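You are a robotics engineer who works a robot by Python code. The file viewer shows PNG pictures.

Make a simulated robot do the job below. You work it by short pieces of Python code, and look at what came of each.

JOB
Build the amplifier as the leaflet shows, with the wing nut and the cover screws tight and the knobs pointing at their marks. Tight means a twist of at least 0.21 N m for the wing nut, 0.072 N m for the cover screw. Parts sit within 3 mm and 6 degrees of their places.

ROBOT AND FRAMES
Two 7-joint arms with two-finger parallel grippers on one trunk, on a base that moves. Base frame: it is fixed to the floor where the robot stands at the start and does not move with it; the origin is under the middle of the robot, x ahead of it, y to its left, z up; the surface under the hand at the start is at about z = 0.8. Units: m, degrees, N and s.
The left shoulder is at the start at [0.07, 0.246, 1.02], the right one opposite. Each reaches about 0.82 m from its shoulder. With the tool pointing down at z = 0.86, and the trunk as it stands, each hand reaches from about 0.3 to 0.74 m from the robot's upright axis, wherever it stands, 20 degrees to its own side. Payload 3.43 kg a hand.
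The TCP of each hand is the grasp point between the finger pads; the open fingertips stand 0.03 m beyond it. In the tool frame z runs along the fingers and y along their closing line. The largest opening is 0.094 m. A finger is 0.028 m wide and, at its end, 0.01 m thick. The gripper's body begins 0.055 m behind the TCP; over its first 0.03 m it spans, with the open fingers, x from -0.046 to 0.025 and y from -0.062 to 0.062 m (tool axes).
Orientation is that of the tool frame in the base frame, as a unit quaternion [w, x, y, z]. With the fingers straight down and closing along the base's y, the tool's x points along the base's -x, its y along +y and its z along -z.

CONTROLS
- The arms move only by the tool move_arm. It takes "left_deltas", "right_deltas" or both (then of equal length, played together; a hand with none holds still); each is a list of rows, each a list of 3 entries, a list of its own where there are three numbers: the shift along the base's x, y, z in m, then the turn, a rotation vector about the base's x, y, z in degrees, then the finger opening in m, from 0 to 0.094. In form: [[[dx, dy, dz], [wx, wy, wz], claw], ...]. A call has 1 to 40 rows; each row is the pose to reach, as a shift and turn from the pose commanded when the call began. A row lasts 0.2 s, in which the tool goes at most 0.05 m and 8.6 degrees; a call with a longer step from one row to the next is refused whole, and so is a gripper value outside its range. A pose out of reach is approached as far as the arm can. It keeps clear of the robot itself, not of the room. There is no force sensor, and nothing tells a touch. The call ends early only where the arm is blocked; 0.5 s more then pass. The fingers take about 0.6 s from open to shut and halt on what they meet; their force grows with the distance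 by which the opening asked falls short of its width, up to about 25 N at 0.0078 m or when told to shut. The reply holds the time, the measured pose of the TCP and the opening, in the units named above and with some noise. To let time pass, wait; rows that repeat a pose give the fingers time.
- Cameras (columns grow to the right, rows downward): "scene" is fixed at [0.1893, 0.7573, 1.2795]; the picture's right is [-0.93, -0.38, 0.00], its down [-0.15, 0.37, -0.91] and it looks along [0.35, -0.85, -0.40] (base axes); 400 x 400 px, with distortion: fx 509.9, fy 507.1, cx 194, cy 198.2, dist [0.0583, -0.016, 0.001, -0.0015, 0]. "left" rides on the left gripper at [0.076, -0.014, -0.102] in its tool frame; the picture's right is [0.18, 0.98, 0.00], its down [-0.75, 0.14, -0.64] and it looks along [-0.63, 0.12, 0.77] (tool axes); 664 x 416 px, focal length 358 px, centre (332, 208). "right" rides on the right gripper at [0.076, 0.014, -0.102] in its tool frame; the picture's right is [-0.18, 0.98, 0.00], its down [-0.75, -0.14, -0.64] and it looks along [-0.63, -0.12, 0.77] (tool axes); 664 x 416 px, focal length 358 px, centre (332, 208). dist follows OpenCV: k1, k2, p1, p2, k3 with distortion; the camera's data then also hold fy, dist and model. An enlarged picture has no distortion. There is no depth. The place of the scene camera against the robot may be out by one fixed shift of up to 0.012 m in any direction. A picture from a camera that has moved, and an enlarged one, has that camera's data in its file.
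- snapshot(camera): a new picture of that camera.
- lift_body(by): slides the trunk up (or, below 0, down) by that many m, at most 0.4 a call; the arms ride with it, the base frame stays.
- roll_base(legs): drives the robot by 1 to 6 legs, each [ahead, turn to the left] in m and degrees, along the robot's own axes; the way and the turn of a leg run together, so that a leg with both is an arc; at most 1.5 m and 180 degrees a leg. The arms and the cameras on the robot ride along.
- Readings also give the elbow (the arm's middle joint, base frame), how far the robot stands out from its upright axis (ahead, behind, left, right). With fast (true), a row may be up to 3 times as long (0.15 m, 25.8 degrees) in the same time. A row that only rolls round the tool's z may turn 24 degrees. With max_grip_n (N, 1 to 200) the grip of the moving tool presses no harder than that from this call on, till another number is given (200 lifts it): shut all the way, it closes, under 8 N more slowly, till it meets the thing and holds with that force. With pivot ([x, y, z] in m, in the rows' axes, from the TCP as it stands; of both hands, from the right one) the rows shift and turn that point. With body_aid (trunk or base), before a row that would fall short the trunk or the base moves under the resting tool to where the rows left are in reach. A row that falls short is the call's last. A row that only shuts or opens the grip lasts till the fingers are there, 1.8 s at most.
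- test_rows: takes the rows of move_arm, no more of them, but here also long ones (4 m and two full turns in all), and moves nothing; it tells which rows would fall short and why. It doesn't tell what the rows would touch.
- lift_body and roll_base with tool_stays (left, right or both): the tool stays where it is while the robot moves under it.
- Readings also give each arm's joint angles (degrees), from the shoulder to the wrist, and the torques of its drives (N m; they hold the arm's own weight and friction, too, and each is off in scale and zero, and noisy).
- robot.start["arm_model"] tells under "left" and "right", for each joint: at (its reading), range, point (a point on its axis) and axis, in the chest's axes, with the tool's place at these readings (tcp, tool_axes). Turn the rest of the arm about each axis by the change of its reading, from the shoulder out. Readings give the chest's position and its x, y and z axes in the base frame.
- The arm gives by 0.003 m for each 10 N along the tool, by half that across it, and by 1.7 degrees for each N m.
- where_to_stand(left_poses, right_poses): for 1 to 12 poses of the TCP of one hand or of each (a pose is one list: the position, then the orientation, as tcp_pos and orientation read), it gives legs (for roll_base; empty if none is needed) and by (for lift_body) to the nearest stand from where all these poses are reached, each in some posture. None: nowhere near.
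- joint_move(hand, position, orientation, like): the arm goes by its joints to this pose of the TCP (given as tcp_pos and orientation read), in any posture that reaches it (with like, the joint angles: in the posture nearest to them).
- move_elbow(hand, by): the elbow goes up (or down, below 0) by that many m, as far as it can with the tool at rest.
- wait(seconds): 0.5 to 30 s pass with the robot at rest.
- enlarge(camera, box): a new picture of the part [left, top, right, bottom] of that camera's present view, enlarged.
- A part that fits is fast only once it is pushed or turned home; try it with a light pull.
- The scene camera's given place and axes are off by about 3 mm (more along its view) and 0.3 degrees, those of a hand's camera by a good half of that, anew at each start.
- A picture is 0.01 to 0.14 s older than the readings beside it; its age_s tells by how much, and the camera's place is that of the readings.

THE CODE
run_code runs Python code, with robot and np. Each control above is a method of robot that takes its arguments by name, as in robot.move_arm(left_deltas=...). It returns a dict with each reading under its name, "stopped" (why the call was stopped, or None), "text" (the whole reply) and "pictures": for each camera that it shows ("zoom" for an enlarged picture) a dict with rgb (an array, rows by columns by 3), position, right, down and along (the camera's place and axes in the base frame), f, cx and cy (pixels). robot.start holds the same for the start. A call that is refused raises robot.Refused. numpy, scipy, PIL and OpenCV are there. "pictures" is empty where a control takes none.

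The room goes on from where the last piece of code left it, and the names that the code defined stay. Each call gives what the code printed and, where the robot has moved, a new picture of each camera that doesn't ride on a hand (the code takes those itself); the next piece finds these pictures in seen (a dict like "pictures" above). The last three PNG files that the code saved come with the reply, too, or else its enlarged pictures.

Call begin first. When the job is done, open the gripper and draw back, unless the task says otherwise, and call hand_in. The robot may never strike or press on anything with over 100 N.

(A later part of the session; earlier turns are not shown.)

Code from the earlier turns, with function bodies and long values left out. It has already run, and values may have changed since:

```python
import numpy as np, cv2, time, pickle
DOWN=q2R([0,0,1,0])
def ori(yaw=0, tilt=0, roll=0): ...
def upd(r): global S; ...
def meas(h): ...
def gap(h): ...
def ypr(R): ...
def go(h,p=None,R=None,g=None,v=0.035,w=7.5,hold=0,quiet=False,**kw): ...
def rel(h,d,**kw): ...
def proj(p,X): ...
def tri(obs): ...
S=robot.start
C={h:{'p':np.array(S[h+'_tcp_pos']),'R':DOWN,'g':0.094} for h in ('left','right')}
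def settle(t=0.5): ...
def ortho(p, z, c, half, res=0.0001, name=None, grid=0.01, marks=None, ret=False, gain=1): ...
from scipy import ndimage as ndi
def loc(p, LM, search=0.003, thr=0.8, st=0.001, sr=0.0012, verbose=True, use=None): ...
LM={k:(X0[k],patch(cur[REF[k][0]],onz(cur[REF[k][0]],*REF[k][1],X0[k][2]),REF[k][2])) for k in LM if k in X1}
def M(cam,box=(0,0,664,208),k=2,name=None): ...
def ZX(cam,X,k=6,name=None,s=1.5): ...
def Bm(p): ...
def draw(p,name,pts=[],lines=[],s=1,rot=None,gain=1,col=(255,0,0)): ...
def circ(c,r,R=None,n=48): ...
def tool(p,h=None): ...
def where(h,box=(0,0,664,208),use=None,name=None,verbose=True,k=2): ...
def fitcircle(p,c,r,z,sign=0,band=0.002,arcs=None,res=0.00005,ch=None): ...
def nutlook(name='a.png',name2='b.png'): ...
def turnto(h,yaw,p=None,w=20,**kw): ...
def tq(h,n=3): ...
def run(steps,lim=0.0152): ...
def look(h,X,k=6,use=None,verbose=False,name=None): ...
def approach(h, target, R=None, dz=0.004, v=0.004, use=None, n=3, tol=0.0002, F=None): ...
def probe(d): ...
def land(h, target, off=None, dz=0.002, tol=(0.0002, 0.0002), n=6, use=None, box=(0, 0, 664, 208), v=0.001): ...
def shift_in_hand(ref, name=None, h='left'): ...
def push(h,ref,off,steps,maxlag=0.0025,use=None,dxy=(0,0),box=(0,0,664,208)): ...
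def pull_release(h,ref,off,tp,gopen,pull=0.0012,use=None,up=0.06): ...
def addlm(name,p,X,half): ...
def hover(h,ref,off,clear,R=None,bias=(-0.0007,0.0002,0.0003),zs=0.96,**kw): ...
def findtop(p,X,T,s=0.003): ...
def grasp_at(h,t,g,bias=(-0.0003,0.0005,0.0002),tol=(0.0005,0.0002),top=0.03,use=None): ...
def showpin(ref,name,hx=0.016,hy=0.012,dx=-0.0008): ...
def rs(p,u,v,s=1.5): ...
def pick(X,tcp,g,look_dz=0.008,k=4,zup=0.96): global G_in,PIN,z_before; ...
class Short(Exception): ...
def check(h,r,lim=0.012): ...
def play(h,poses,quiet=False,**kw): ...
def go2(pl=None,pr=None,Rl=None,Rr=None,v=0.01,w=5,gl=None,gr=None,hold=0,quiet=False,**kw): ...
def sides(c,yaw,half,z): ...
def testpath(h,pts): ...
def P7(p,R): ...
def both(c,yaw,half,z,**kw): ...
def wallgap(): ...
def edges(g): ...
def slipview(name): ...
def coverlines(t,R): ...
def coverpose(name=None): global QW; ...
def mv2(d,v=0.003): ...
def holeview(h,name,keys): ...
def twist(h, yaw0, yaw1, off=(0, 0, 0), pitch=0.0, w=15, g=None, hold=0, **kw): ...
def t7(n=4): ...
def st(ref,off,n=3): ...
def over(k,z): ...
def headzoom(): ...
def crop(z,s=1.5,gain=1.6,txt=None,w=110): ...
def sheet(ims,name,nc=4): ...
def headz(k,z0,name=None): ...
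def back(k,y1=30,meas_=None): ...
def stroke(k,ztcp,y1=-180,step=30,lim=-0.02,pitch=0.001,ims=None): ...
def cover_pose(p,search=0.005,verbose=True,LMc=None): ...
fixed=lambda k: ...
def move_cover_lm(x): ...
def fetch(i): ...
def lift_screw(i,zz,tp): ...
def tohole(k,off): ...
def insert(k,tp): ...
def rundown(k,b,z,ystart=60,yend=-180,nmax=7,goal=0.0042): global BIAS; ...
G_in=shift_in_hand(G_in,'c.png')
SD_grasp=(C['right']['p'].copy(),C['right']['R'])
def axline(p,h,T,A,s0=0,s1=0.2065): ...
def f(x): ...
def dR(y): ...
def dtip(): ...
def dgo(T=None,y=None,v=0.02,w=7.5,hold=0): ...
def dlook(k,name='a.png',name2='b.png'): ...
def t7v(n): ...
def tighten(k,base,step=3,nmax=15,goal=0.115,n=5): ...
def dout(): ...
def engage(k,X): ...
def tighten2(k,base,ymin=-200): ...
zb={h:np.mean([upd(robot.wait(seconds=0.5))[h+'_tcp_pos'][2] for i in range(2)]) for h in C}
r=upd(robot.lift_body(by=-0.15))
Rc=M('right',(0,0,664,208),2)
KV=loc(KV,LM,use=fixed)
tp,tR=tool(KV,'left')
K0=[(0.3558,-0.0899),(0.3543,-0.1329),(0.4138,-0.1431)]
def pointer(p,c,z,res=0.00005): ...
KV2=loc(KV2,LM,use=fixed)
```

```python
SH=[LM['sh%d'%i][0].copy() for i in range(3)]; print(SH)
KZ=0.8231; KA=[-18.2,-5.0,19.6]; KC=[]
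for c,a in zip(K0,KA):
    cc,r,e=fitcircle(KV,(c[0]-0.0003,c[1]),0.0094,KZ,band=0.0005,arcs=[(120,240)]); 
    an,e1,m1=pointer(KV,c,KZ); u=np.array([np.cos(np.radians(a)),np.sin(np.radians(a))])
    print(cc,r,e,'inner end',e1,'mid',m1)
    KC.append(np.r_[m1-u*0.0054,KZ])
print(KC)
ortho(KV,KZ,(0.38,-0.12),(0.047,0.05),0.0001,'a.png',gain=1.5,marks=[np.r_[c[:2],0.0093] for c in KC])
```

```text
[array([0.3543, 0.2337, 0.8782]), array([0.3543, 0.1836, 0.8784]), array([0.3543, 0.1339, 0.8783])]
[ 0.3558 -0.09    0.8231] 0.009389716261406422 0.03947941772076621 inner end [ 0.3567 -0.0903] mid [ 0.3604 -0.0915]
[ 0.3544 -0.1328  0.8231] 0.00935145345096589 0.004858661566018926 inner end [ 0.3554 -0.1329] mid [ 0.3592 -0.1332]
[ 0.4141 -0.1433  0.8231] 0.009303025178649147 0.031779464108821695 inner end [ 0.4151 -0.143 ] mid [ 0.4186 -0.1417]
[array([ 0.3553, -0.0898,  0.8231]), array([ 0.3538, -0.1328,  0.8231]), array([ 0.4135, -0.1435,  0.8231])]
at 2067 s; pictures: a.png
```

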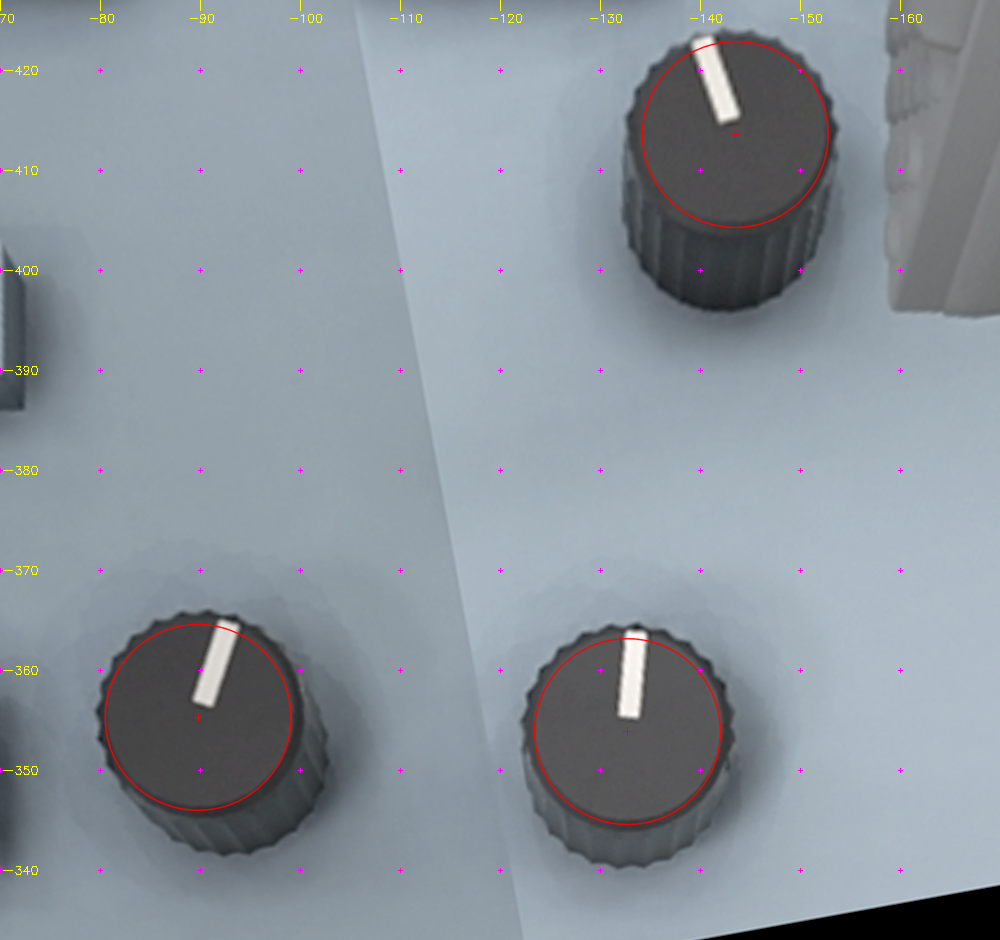

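```python
KC=[np.array([0.3558,-0.0900,0.8229]),np.array([0.3545,-0.1328,0.8229]),np.array([0.4142,-0.1433,0.8229])]
BIAS=np.array([0.,0.,0.])
def knob_down(i,yaw):
    t=np.r_[KC[i][:2],0.8400]
    print(testpath('left',[(np.r_[t[:2],0.90],ori(yaw)),(t,ori(yaw))]))
    go('left',np.r_[t[:2]-BIAS[:2],0.90],ori(yaw),g=0.030,quiet=True); C['left']['yaw']=yaw
    go('left',np.r_[t[:2]-BIAS[:2],0.860],v=0.01,quiet=True)
    q,tp,tR=land('left',np.r_[t[:2],0.860],tol=(0.0008,0.0008),n=3)
    rel('left',t-tp,v=0.004,quiet=True)
    q,tp,tR=land('left',t,tol=(0.0005,0.0005),n=4)
    q,zz,tp,tR=look('left',KC[i],4); print('tcp-target',np.round((tp-t)*1000,2),ypr(tR))
    draw(zz,'a.png',[],[circ(KC[i],0.0093)],s=1.5,gain=1.4)
    return zz,tp,tR
zz,tp,tR=knob_down(1,-5)
```

```text
(10, 'every row is in reach')
loc: too few landmarks ['t_rl2']
  land n=None off mm [0.16 1.25 1.43] ytr [-4.98 -0.   -0.04]
loc: too few landmarks ['t_rl2']
  land n=None off mm [ 0.75  0.92 -0.16] ytr [-4.95  0.05  0.07]
loc: too few landmarks ['t_rl2']
tcp-target [-0.75 -0.92  0.16] [-4.952   0.0516  0.0732]
at 2074 s; pictures: scene, a.png
```

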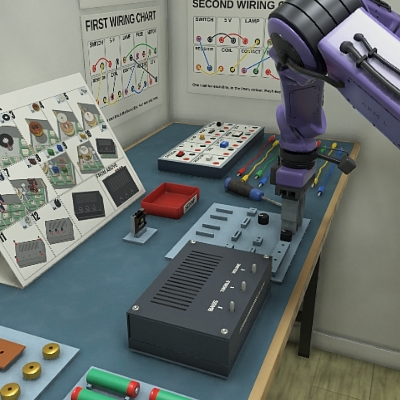

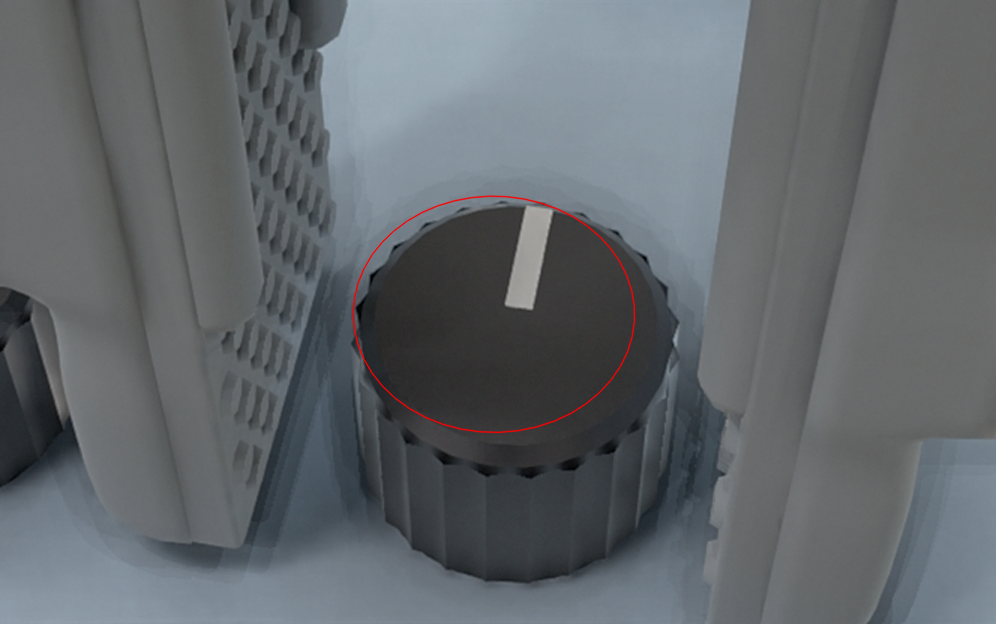

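```python
def knob_in_hand(zt=0.0180,name='a.png'):
    settle(); p,R=meas('left'); zz=ZX('left',p+R.apply([0,0,0.02]),4)
    tp,tR=tool(zz,'left')
    # express the picture in a frame in which the tool is exactly at yaw 0 and the origin
    D=DOWN*tR.inv(); P=dict(zz); P['position']=D.apply(zz['position']-tp)
    for k in('right','down','along'): P[k]=D.apply(zz[k])
    a,e1,m1=pointer(P,(0,0),-zt); u=np.array([np.cos(np.radians(a)),np.sin(np.radians(a))])
    c,r,e=fitcircle(P,e1-u*0.0011,0.00935,-zt,band=0.0004,arcs=[(130,230),(20,50)])
    print('pointer %.2f'%a,'by pointer',np.round((e1-u*0.0011)*1000,2),'by rim',np.round(c[:2]*1000,2),'r %.2f e %.2f'%(r*1000,e))
    if name: ortho(P,-zt,(0,0),0.016,0.00005,name,grid=0.005,gain=1.5,marks=[np.r_[c[:2],r]])
    return a,e1-u*0.0011,c,zz
a,c1,c2,_=knob_in_hand(name=None)
go('left',g=0,quiet=True,max_grip_n=200); print(gap('left'))
rel('left',[0,0,0.01],v=0.004,quiet=True); rel('left',[0,0,0.09],quiet=True)
a,c1,c2,_=knob_in_hand()
G_in=shift_in_hand(G_in,'c.png')
p,R=meas('left'); z=ZX('scene',p+R.apply([0,0,0.028]),6,'b.png',2)
```

```text
pointer 0.08 by pointer [ 0.42 -0.55] by rim [ 0.44 -0.56] r 9.36 e 0.05
0.0208
pointer 0.13 by pointer [0.53 0.01] by rim [0.74 0.02] r 9.56 e 0.03
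at 2077 s; pictures: scene, a.png, c.png, b.png
```

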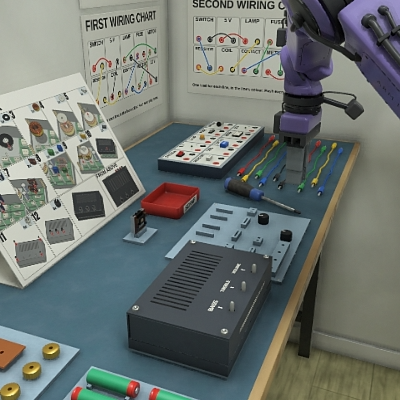

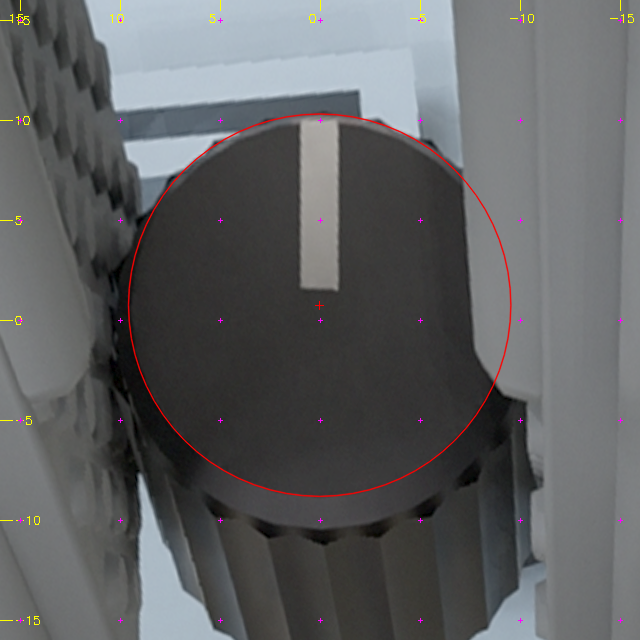

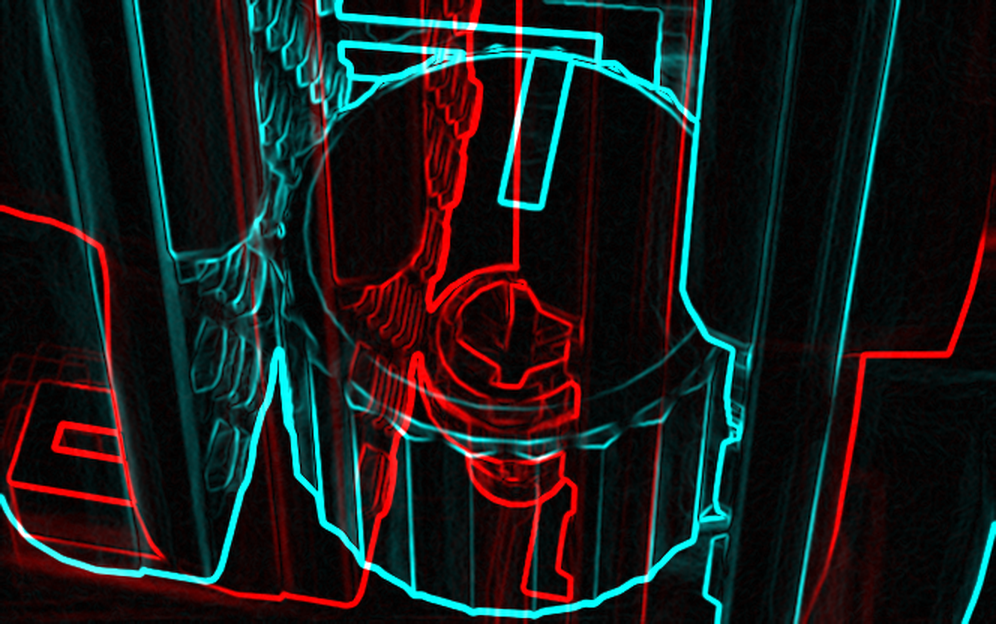

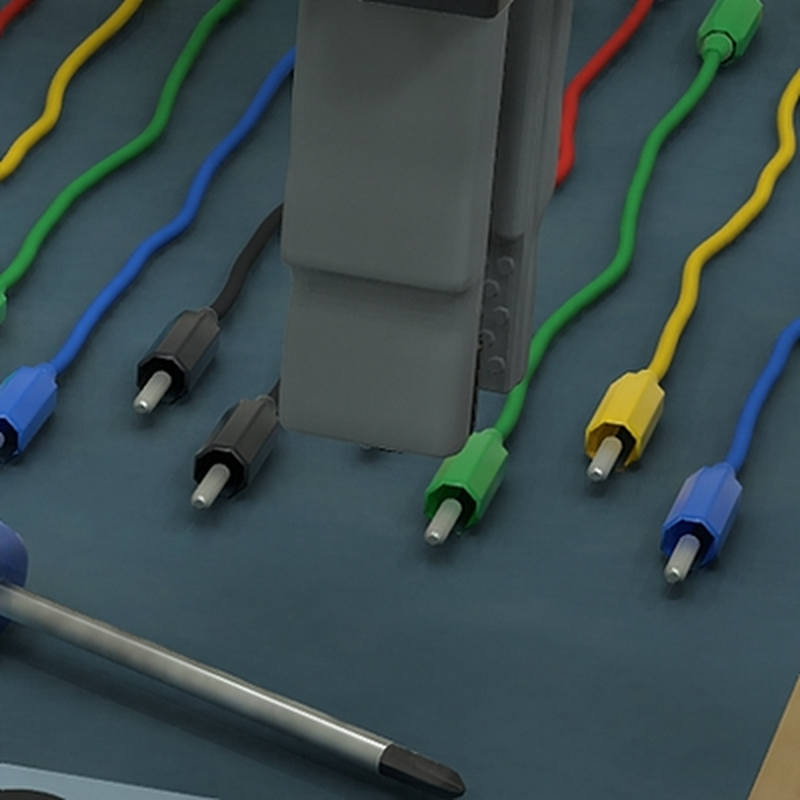

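```python
KO=np.array([-0.0005,0,0.0349])
LM.pop('sh0',None)
go('left',(0.37,0.0,0.96),ori(0),quiet=True); C['left']['yaw']=0
q,tp,tR=hover('left',SH[0],KO,0.002,R=ori(-0.3),bias=BIAS,zs=0.96,tol=(0.0003,0.0003),n=6)[:3]
q,zz,tp,tR=look('left',SH[0],4)
X=tp+tR.apply(KO); print(np.round((X-SH[0])*1000,2),tp-C['left']['p'],ypr(tR))
draw(zz,'a.png',[],[circ(SH[0],0.003),circ(X,0.0105)],s=1.5,gain=1.5)
z=ZX('scene',SH[0],6); draw(z,'b.png',s=2,gain=1.4)
```

```text
land n=11 off mm [ 1.96  0.14 -0.15] ytr [-0.06  0.07  0.38]
  land n=9 off mm [-0.81  0.32  0.81] ytr [-0.16  0.04  0.25]
  land n=9 off mm [-0.24  0.05 -0.12] ytr [-0.15  0.09  0.22]
[ 0.27 -0.04  2.07] [-0.0013 -0.0005 -0.0002] [-0.158   0.0952  0.1988]
at 2088 s; pictures: scene, a.png, b.png
```

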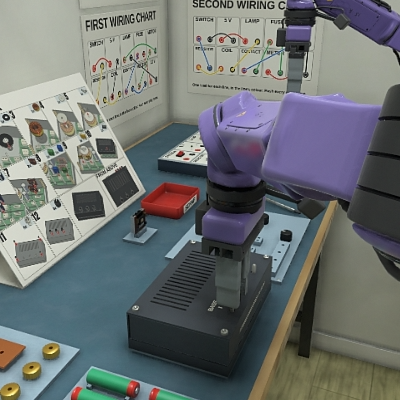

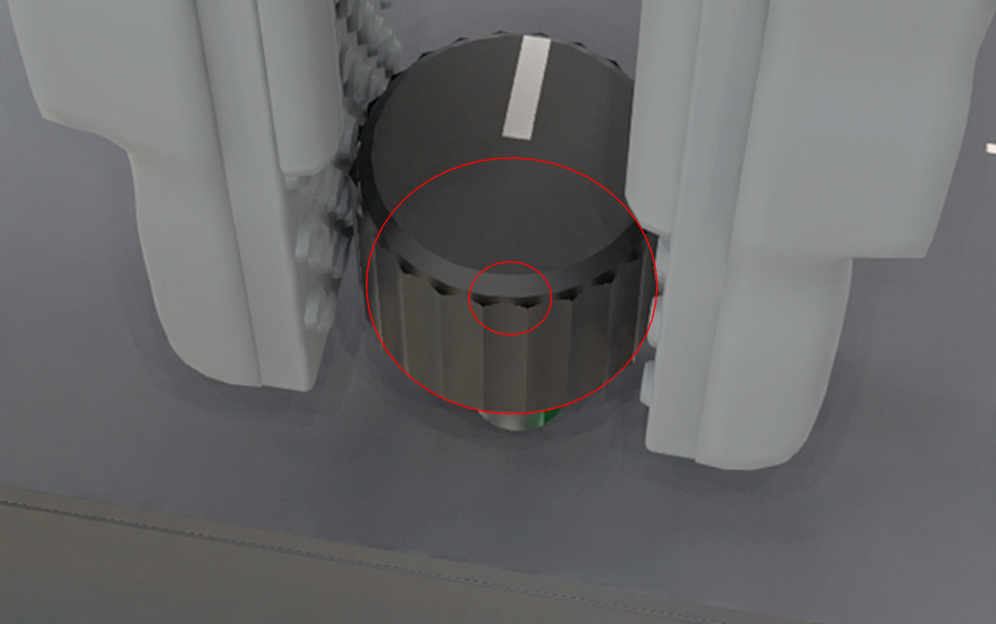

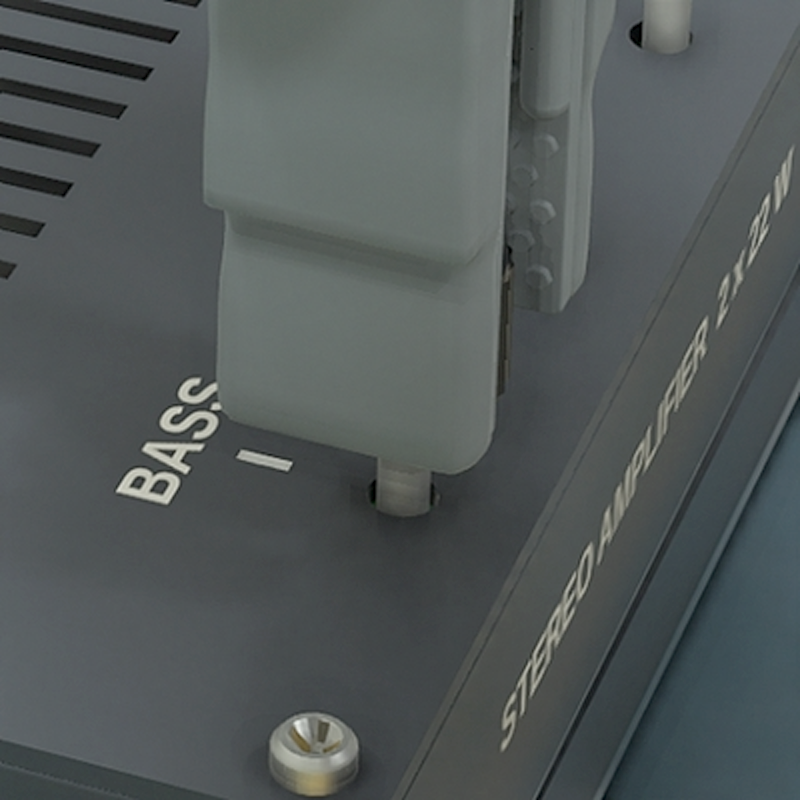

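```python
q,tp,tR=push('left',SH[0],KO,[0.003,0.002,0.002,0.002,0.002,0.002,0.0015,0.0015,0.0015,0.0015],maxlag=0.0035)
_=shift_in_hand(G_in,'c.png')
```

```text
push n=9 pin-ref mm [ 0.49 -0.18 -1.09] true-cmd [-1.12 -0.61 -0.35] ytr [-0.16  0.1   0.21] gap 0.0208 tq [8.64, -3.38, 6.33, -1.25] 
  push n=10 pin-ref mm [ 0.25 -0.24 -2.36] true-cmd [-1.39 -0.82  0.38] ytr [-0.04  0.14  0.44] gap 0.0208 tq [8.64, -3.7, 6.33, -1.37] 
  push n=10 pin-ref mm [ 0.    0.01 -4.55] true-cmd [-1.59 -0.58  0.19] ytr [-0.04  0.07  0.46] gap 0.0208 tq [8.83, -3.2, 6.68, -1.25] 
  push n=9 pin-ref mm [-0.01  0.01 -6.85] true-cmd [-1.6  -0.53 -0.11] ytr [-0.02  0.07  0.39] gap 0.0208 tq [8.53, -3.34, 6.57, -1.23] 
  push n=8 pin-ref mm [ 0.56 -0.02 -9.93] true-cmd [-1.01 -0.38 -1.19] ytr [-0.21  0.03  0.11] gap 0.0208 tq [8.67, -3.29, 6.57, -1.24] 
  push n=8 pin-ref mm [  0.53   0.04 -12.07] true-cmd [-1.04 -0.36 -1.33] ytr [-0.21  0.03  0.17] gap 0.0208 tq [8.7, -3.29, 6.44, -1.1] 
  push n=8 pin-ref mm [  0.47  -0.01 -12.58] true-cmd [-1.08 -0.43 -0.33] ytr [-0.18 -0.01  0.19] gap 0.0208 tq [8.41, -3.73, 6.0, -0.99] 
  push n=8 pin-ref mm [  0.23   0.19 -12.41] true-cmd [-1.34 -0.26  1.33] ytr [-0.19  0.02  0.24] gap 0.0208 tq [7.19, -3.63, 5.07, -0.34] 
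  push n=7 pin-ref mm [  0.37   0.19 -12.59] true-cmd [-1.19 -0.24  2.65] ytr [-0.27  0.02  0.22] gap 0.0208 tq [6.58, -3.85, 4.75, -0.35] 
  push n=8 pin-ref mm [  0.24   0.19 -12.45] true-cmd [-1.44 -0.3   4.29] ytr [-0.19  0.2   0.3 ] gap 0.0208 tq [5.17, -3.81, 3.12, 0.31]
at 2100 s; pictures: scene, c.png
```

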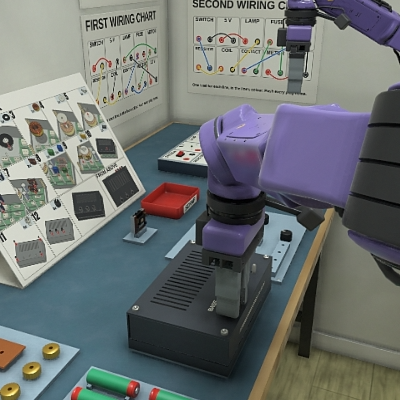

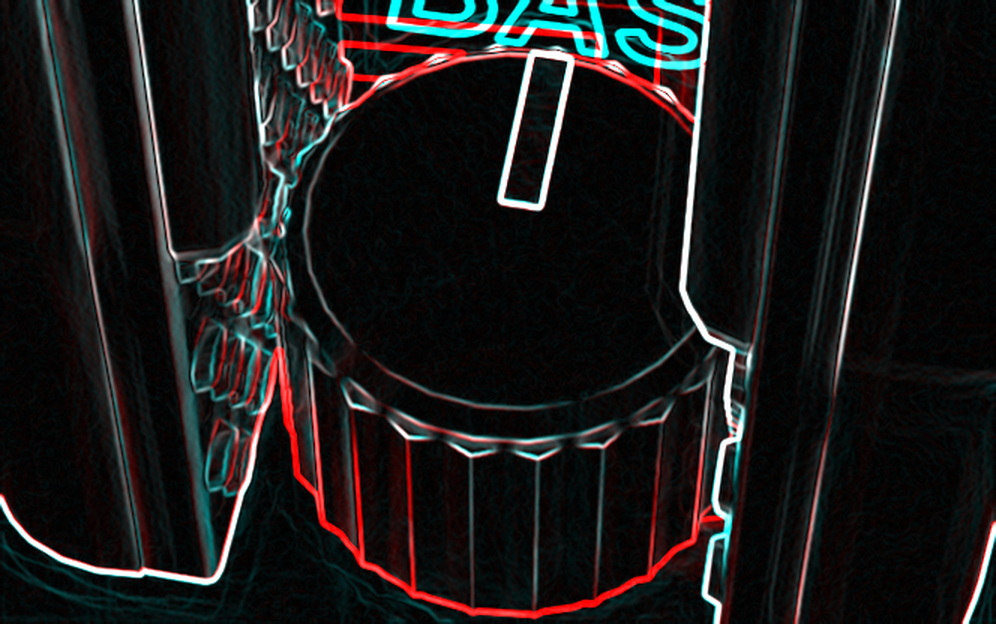

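```python
def finish_knob(i,off,b0=-0.0008,extra=(0.0013,0.0013)):
    q,tp,tR=push('left',SH[i],off,list(extra),maxlag=0.0065)
    lag=tp[2]-C['left']['p'][2]-b0
    rel('left',[0,0,lag],v=0.002,quiet=True); settle()
    q,tp,tR=push('left',SH[i],off,[-0.0012],maxlag=1)
    rel('left',[0,0,-0.0024],v=0.0012,quiet=True)
    q,tp,tR=push('left',SH[i],off,[0.002],maxlag=1)
    rel('left',[0,0,0.003],v=0.0015,quiet=True)
    go('left',g=0.031,quiet=True); settle()
    rel('left',[0,0,0.02],v=0.005,quiet=True); rel('left',[0,0,0.03],quiet=True); settle()
    q,zz,tp,tR=look('left',SH[i],4)
    zt=SH[i][2]-0.0125+0.0169
    a,e1,m1=pointer(zz,SH[i],zt); print('pointer %.2f'%a,'inner end-shaft',np.round((e1-SH[i][:2])*1000,2))
    ortho(zz,zt,SH[i][:2]+[0.005,0],0.022,0.00006,'a.png',gain=1.5,marks=[np.r_[SH[i][:2],0.00935]])
    z=ZX('scene',SH[i],6); draw(z,'b.png',s=2,gain=1.4)
finish_knob(0,KO)
```

```text
push n=8 pin-ref mm [  0.22   0.18 -12.45] true-cmd [-1.48 -0.3   5.58] ytr [-0.19  0.24  0.29] gap 0.0208 tq [4.58, -3.28, 2.32, 0.48] 
  push n=8 pin-ref mm [  0.35   0.18 -12.69] true-cmd [-1.42 -0.3   6.65] ytr [-0.23  0.37  0.3 ] gap 0.0208 tq [3.93, -3.86, 1.83, 0.9] 
  push n=8 pin-ref mm [  0.32   0.21 -12.67] true-cmd [-1.3  -0.21 -1.98] ytr [-0.18  0.12  0.19] gap 0.0208 tq [9.34, -3.82, 7.47, -1.9] 
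  push n=8 pin-ref mm [  0.29   0.19 -12.66] true-cmd [-1.37 -0.29  2.44] ytr [-0.18  0.18  0.29] gap 0.0208 tq [7.05, -3.57, 4.69, -0.58] 
pointer -0.34 inner end-shaft [1.27 0.19]
at 2110 s; pictures: scene, a.png, b.png
```

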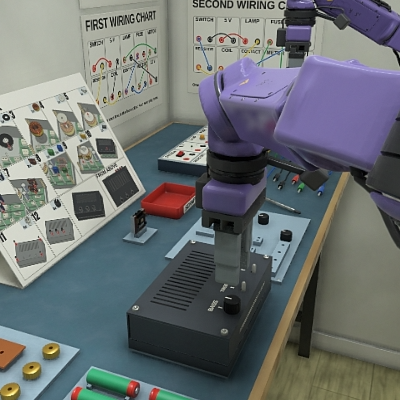

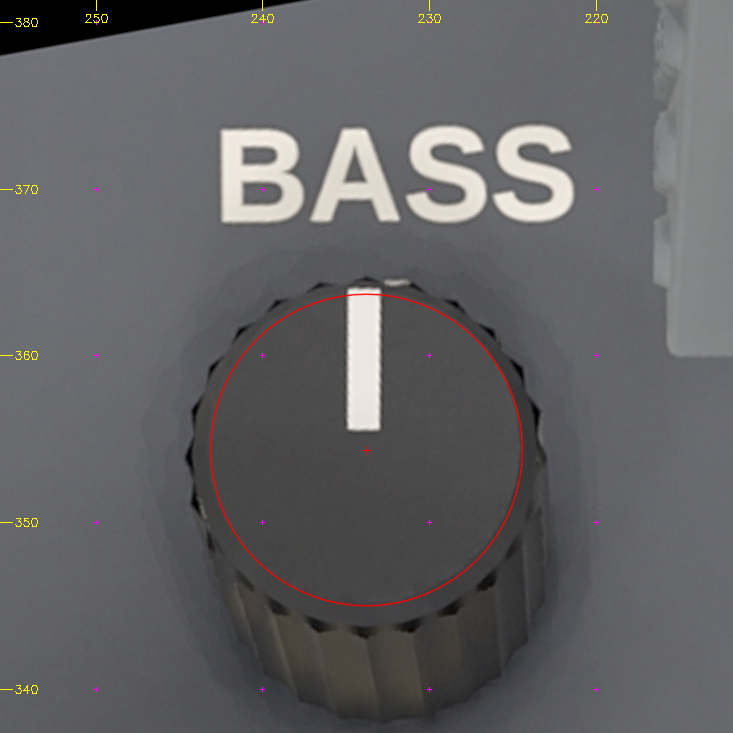

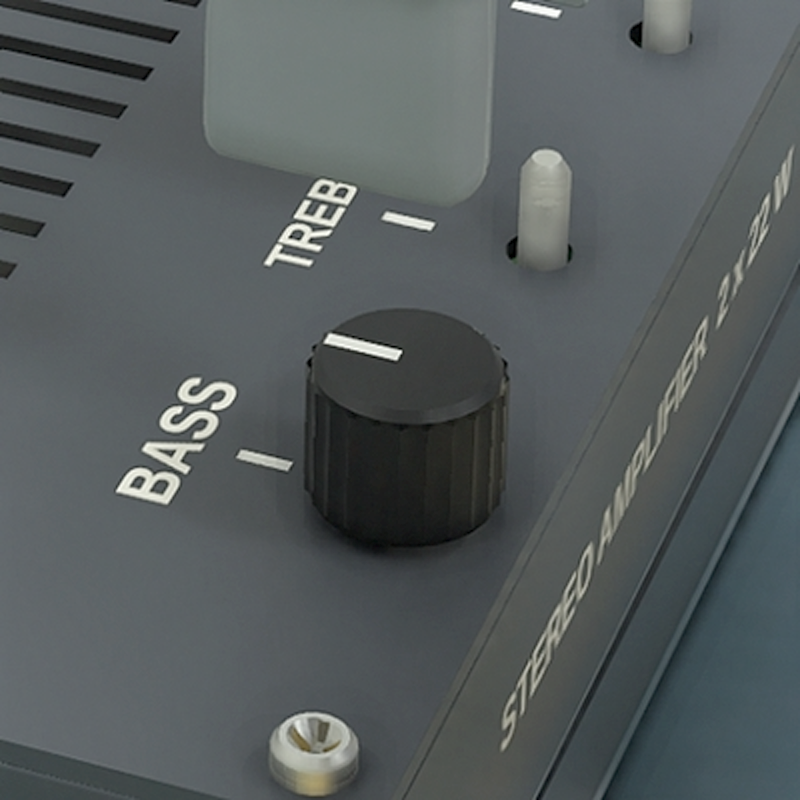

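```python
go('left',(0.38,0.05,0.97),ori(0),quiet=True); go('left',(0.43,-0.14,0.92),quiet=True,g=0.06); settle()
KV3=M('left',(0,0,664,312),2); KV3=loc(KV3,LM,use=fixed)
im=ortho(KV3,0.815,(0.42,-0.14),(0.04,0.055),0.0001,'a.png',gain=1.2)
```

```text
loc n=7/7 med 0.06 px dpos mm [-0.4  -0.6  -0.02] deg [-0.   -0.02  0.04]
at 2115 s; pictures: scene, a.png
```

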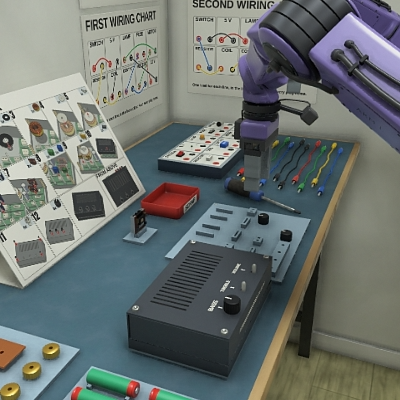

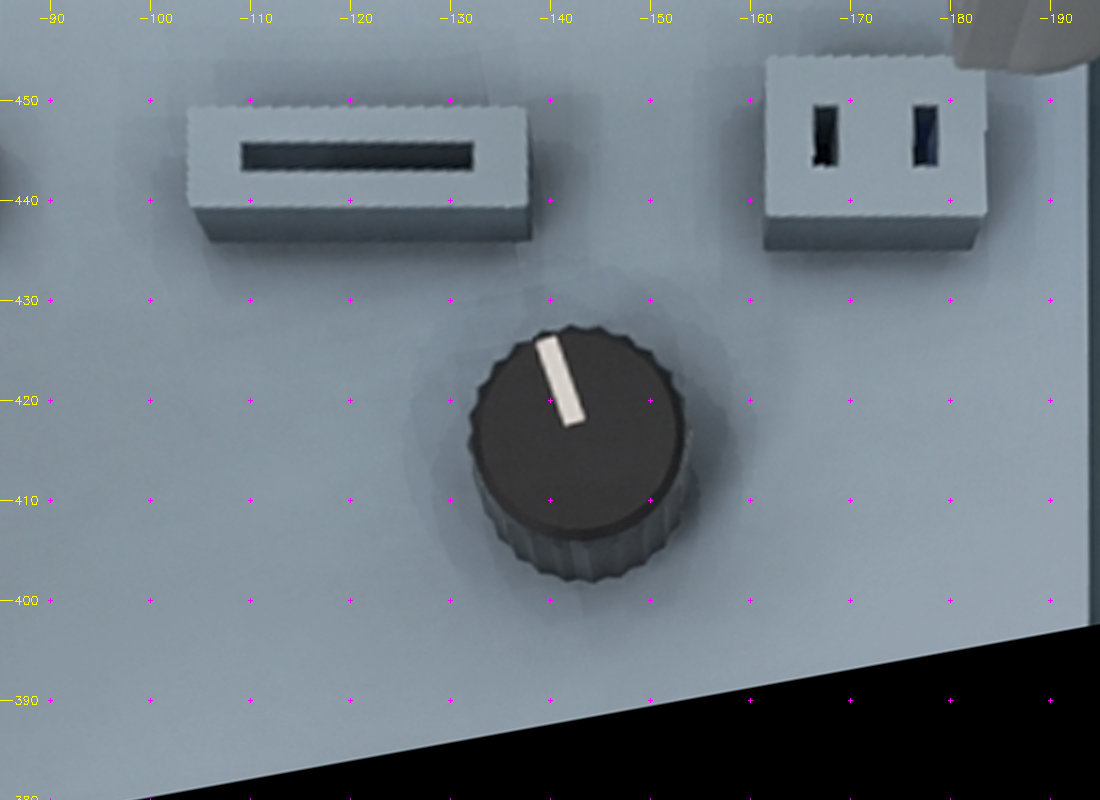

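```python
zz,tp,tR=knob_down(2,5)
a,c1,c2,_=knob_in_hand(name='b.png')
```

```text
(3, 'every row is in reach')
  land n=3 off mm [-0.28 -0.1   0.71] ytr [4.9  0.1  0.14]
  land n=3 off mm [0.77 0.46 0.23] ytr [4.86 0.06 0.13]
  land n=3 off mm [-0.31  0.68 -1.33] ytr [ 4.81  0.06 -0.03]
  land n=3 off mm [-0.31  0.37  0.04] ytr [4.87 0.06 0.06]
tcp-target [ 0.31 -0.36 -0.04] [4.8729 0.0572 0.0597]
pointer 14.36 by pointer [0.46 0.44] by rim [0.43 0.43] r 9.42 e 0.01
at 2124 s; pictures: scene, a.png, b.png
```

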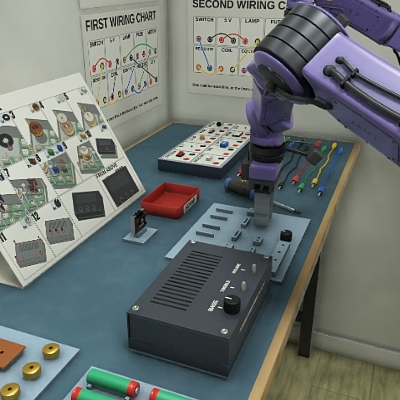

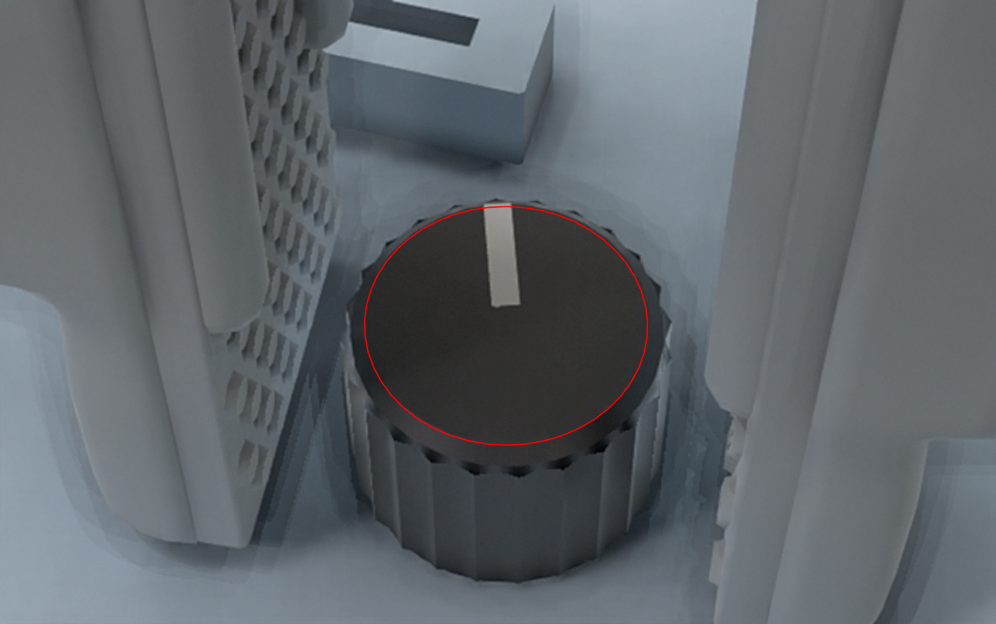

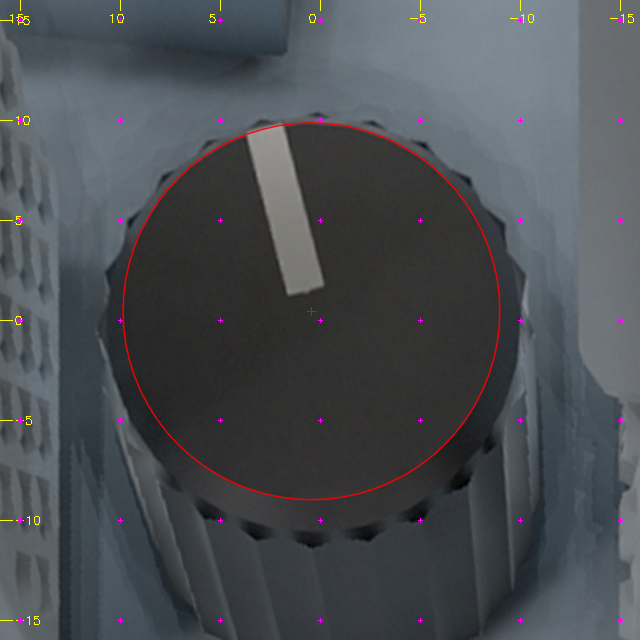

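```python
def carry_knob(i,zt):
    global G_in
    go('left',g=0,quiet=True,max_grip_n=200); print(gap('left')); assert 0.019<gap('left')<0.022
    rel('left',[0,0,0.01],v=0.004,quiet=True); rel('left',[0,0,0.11],quiet=True)
    a,c1,c2,_=knob_in_hand(zt,'c.png'); G_in=shift_in_hand(G_in,None)
    off=np.array([-c1[0],c1[1],zt+0.0169]); yaw=-a-0.3
    LM.pop('sh%d'%i,None)
    go('left',(0.37,0.0,0.96),ori(yaw),quiet=True); C['left']['yaw']=yaw
    q,tp,tR=hover('left',SH[i],off,0.002,R=ori(yaw),bias=np.array([-0.0008,-0.0002,-0.0002]),zs=0.96,tol=(0.0003,0.0003),n=6)[:3]
    q,zz,tp,tR=look('left',SH[i],4)
    X=tp+tR.apply(off); print(np.round((X-SH[i])*1000,2),tp-C['left']['p'],ypr(tR))
    draw(zz,'a.png',[],[circ(SH[i],0.003),circ(X,0.0105)],s=1.5,gain=1.5)
    z=ZX('scene',SH[i],6); draw(z,'b.png',s=2,gain=1.4)
    return off
KO=carry_knob(2,0.0171)
```

```text
0.0204
pointer 14.50 by pointer [ 0.06 -0.01] by rim [0.24 0.03] r 9.50 e 0.03
  land n=10 off mm [-0.06  0.05  0.47] ytr [-14.98   0.2    0.1 ]
[ 0.06 -0.05  1.53] [-0.0009 -0.0003 -0.0007] [-14.9805   0.2032   0.0967]
at 2134 s; pictures: scene, c.png, a.png, b.png
```

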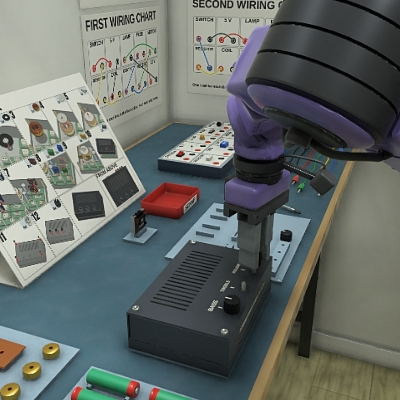

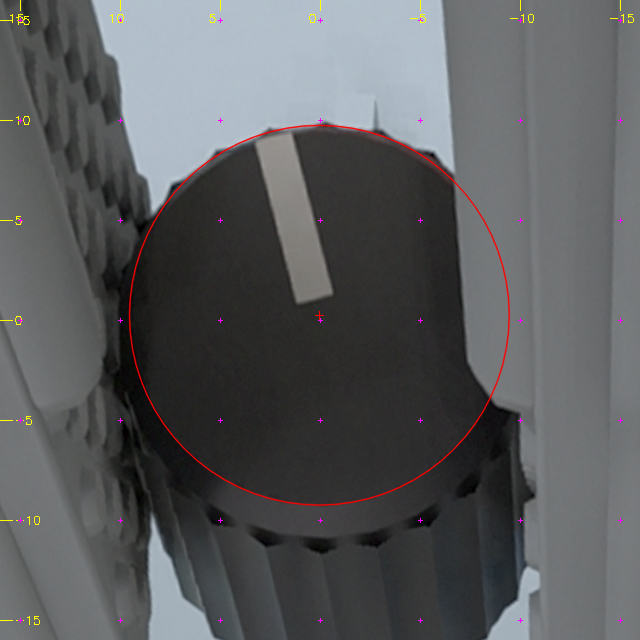

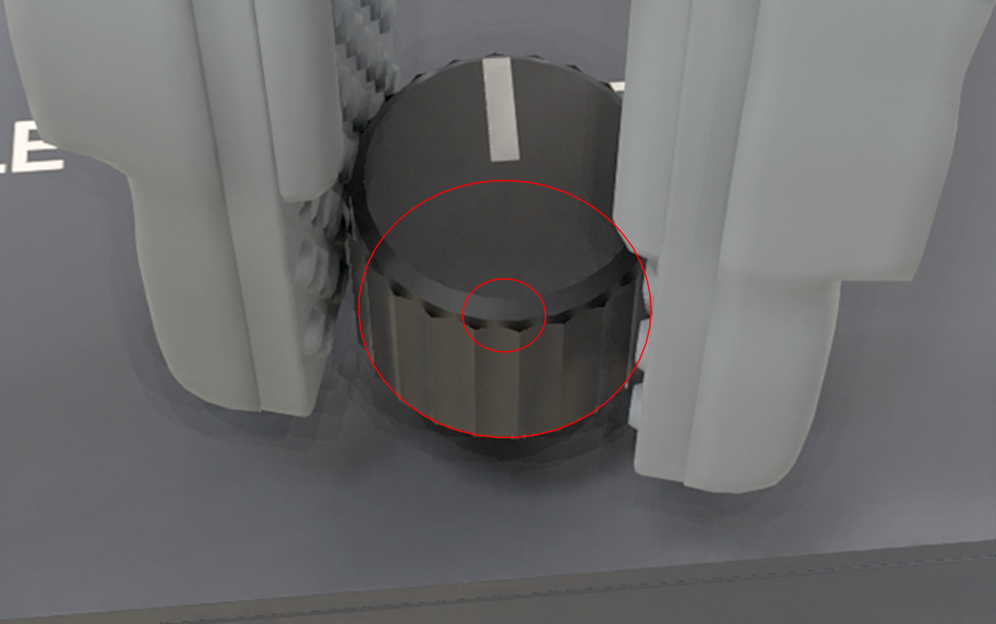

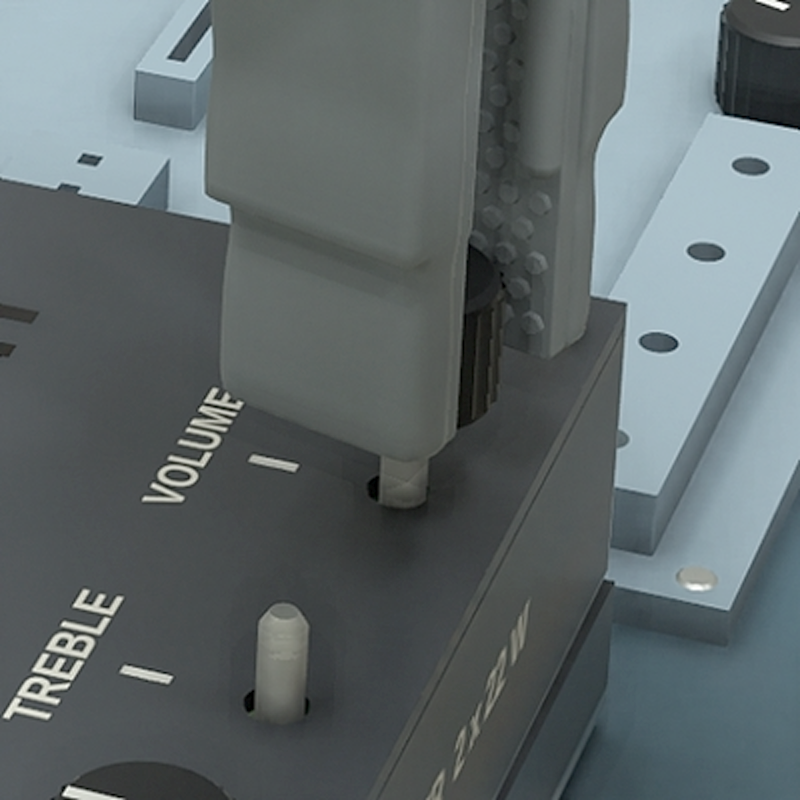

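```python
q,tp,tR=push('left',SH[2],KO,[0.003,0.002,0.002,0.002,0.002,0.002,0.0015,0.0015,0.0015,0.0015],maxlag=0.0035)
_=shift_in_hand(G_in,'c.png')
dep=(tp+tR.apply(KO)-SH[2])[2]
if dep<-0.012: finish_knob(2,KO,b0=-0.0006)
```

```text
push n=10 pin-ref mm [ 0.28 -0.16 -0.59] true-cmd [-0.64 -0.4   0.21] ytr [-14.97   0.18   0.11] gap 0.0204 tq [10.29, -0.12, 6.25, -1.91] 
  push n=10 pin-ref mm [ 0.4  -0.24 -2.99] true-cmd [-0.52 -0.46 -0.19] ytr [-14.98   0.19   0.09] gap 0.0204 tq [10.59, 0.08, 6.18, -2.03] 
  push n=10 pin-ref mm [ 0.21  0.3  -5.15] true-cmd [-0.7   0.1  -0.35] ytr [-14.97   0.17   0.05] gap 0.0204 tq [10.05, -0.27, 6.09, -2.1] 
  push n=10 pin-ref mm [ 0.45  0.15 -7.61] true-cmd [-0.43 -0.07 -0.81] ytr [-14.97   0.12   0.06] gap 0.0204 tq [10.55, 0.2, 6.26, -1.86] 
  push n=10 pin-ref mm [ 0.45 -0.04 -9.85] true-cmd [-0.48 -0.28 -1.05] ytr [-14.97   0.19   0.12] gap 0.0204 tq [10.59, 0.32, 6.2, -1.78] 
  push n=10 pin-ref mm [  0.44  -0.12 -11.75] true-cmd [-0.48 -0.35 -0.95] ytr [-14.98   0.18   0.1 ] gap 0.0204 tq [10.58, 0.23, 6.28, -1.69] 
  push n=11 pin-ref mm [  0.43  -0.16 -12.35] true-cmd [-0.5  -0.39 -0.05] ytr [-14.98   0.2    0.11] gap 0.0204 tq [10.18, -0.25, 5.88, -1.53] 
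  push n=10 pin-ref mm [  0.15  -0.06 -12.15] true-cmd [-0.82 -0.33  1.65] ytr [-14.99   0.26   0.19] gap 0.0204 tq [8.91, -0.73, 4.83, -1.28] 
  push n=10 pin-ref mm [  0.19  -0.03 -12.18] true-cmd [-0.82 -0.28  3.12] ytr [-15.02   0.32   0.18] gap 0.0204 tq [7.51, -0.76, 3.71, -0.42] 
  push n=10 pin-ref mm [  0.24  -0.04 -12.2 ] true-cmd [-0.8  -0.29  4.6 ] ytr [-15.05   0.38   0.19] gap 0.0204 tq [6.93, -0.74, 2.99, 0.04] 
  push n=10 pin-ref mm [  0.27  -0.05 -12.42] true-cmd [-0.79 -0.29  5.68] ytr [-15.06   0.4    0.18] gap 0.0203 tq [6.31, -1.39, 2.61, 0.17] 
  push n=10 pin-ref mm [  0.34  -0.05 -13.32] true-cmd [-0.68 -0.24  6.07] ytr [-15.04   0.35   0.08] gap 0.0199 tq [5.61, -1.59, 2.15, -0.08] 
  push n=10 pin-ref mm [  0.26  -0.14 -13.34] true-cmd [-0.65 -0.25 -1.81] ytr [-15.01   0.21  -0.1 ] gap 0.0199 tq [11.37, 0.78, 7.08, -2.27] 
  push n=10 pin-ref mm [  0.3   -0.18 -13.34] true-cmd [-0.77 -0.28  2.58] ytr [-15.02   0.47  -0.04] gap 0.0199 tq [8.48, -0.52, 4.72, -1.05] 
pointer 6.68 inner end-shaft [1.36 0.2 ]
at 2157 s; pictures: scene, c.png, a.png, b.png
```

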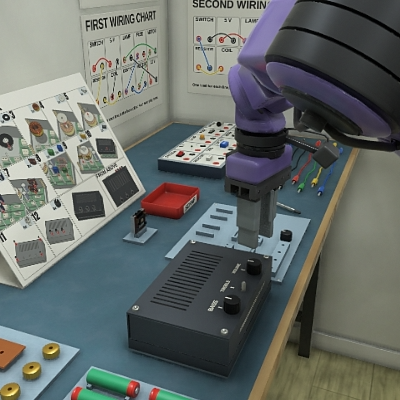

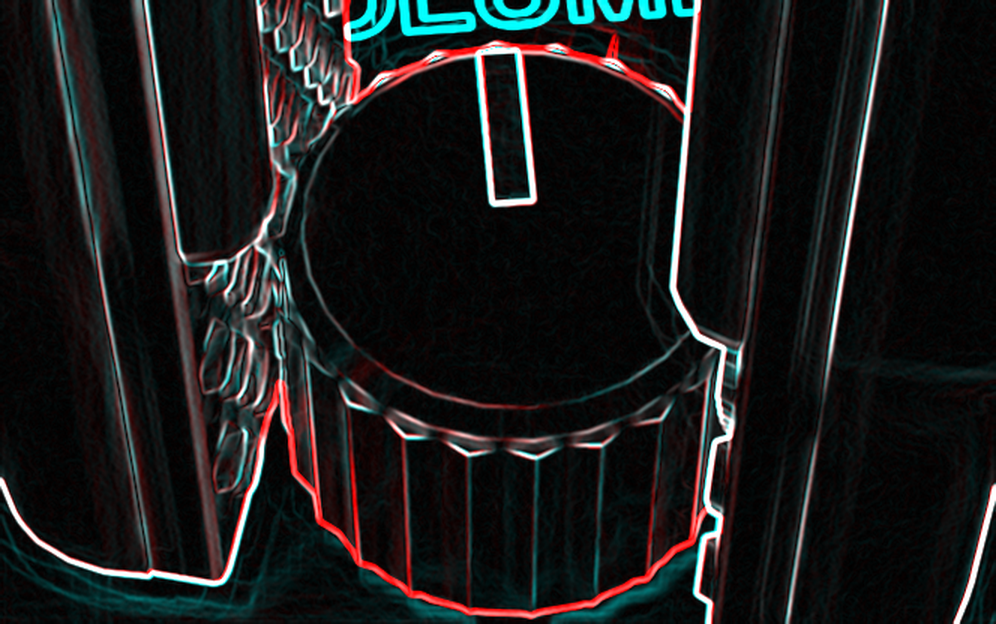

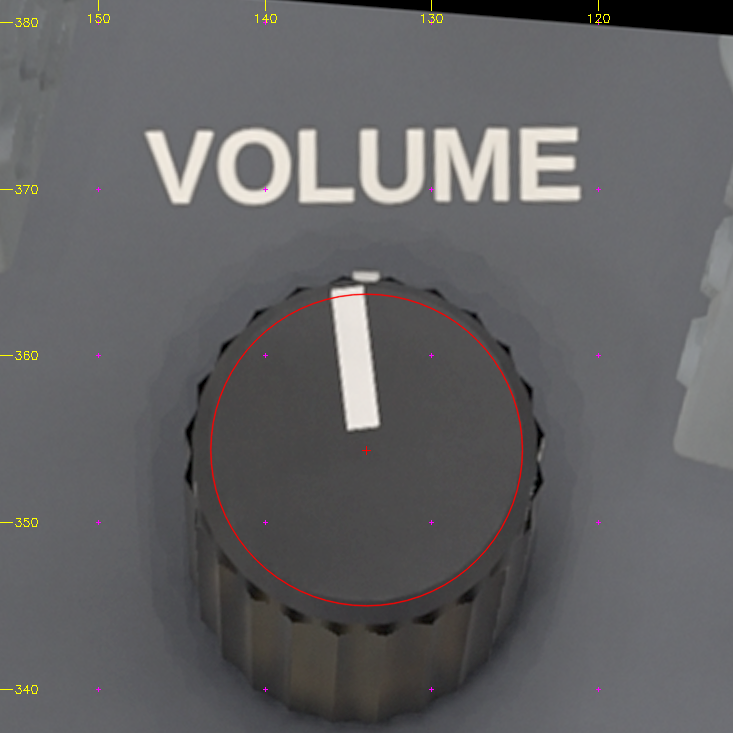

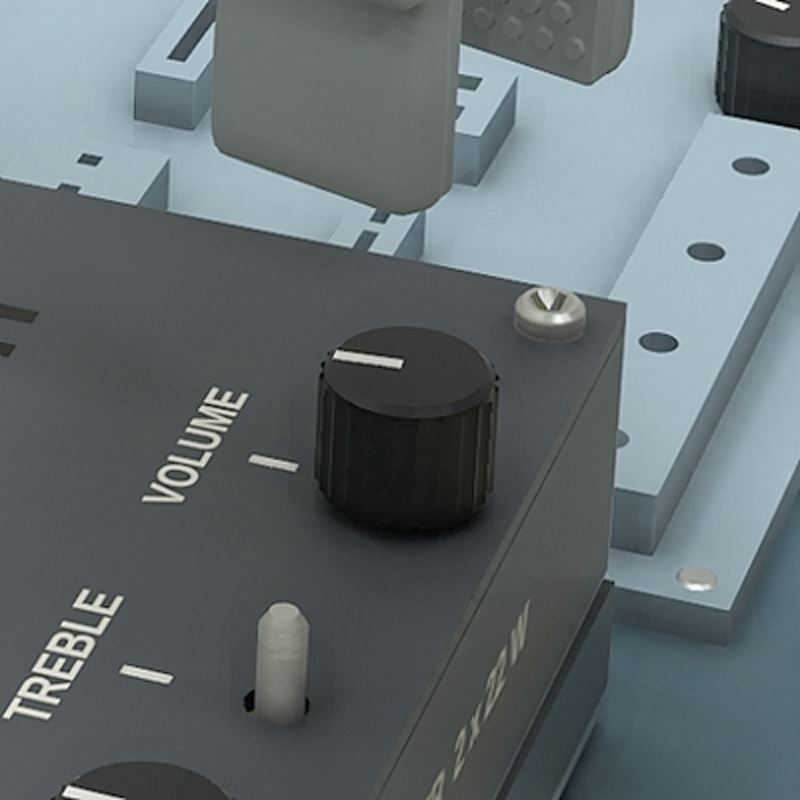

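```python
ZK=0.8782-0.0125+0.0169
def knob_angle(i,name='a.png'):
    settle(); q,zz,tp,tR=look('left',SH[i],4)
    a,e1,m1=pointer(zz,SH[i],ZK); print('knob',i,'pointer %.2f'%a,'inner end-shaft',np.round((e1-SH[i][:2])*1000,2),'n',q.get('nlm'))
    if name: ortho(zz,ZK,SH[i][:2]+[0.005,0],0.022,0.00006,name,gain=1.5,marks=[np.r_[SH[i][:2],0.00935]])
    return a,tp,tR
def turn_knob(i,a,y0):
    t=np.r_[SH[i][:2],ZK+0.0175]
    go('left',R=ori(y0),g=0.031,quiet=True); C['left']['yaw']=y0
    settle(); q,tp,tR=where('left',verbose=False); b=tp-C['left']['p']
    go('left',t-b+[0,0,0.02],quiet=True,v=0.015); go('left',t-b,quiet=True,v=0.005)
    q,tp,tR=land('left',t,tol=(0.0004,0.0003),n=5)
    go('left',g=0,quiet=True,max_grip_n=200); print('gap',gap('left'))
    for it in range(3):
        a,tp,tR=knob_angle(i,None)
        if abs(a+0.3)<0.8: break
        twist('left',C['left']['yaw'],C['left']['yaw']-a-0.3,w=2); print(' t7',S['left_joint torques'][6])
    go('left',g=0.031,quiet=True); settle()
    rel('left',[0,0,0.02],v=0.005,quiet=True); rel('left',[0,0,0.03],quiet=True)
    return knob_angle(i)
a,tp,tR=turn_knob(2,6.7,-0.8)
z=ZX('scene',SH[1],4); draw(z,'b.png',s=2,gain=1.4)
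```

```text
land n=8 off mm [-0.54 -0.79  0.13] ytr [-0.76  0.09 -0.43]
  land n=8 off mm [ 0.16 -0.18  0.05] ytr [-0.75  0.07 -0.42]
gap 0.021
knob 2 pointer 6.74 inner end-shaft [1.67 0.19] n 8
 t7 -0.02
knob 2 pointer -0.24 inner end-shaft [ 1.57 -0.02] n 7
knob 2 pointer -0.23 inner end-shaft [1.38 0.13] n 19
at 2169 s; pictures: scene, a.png, b.png
```

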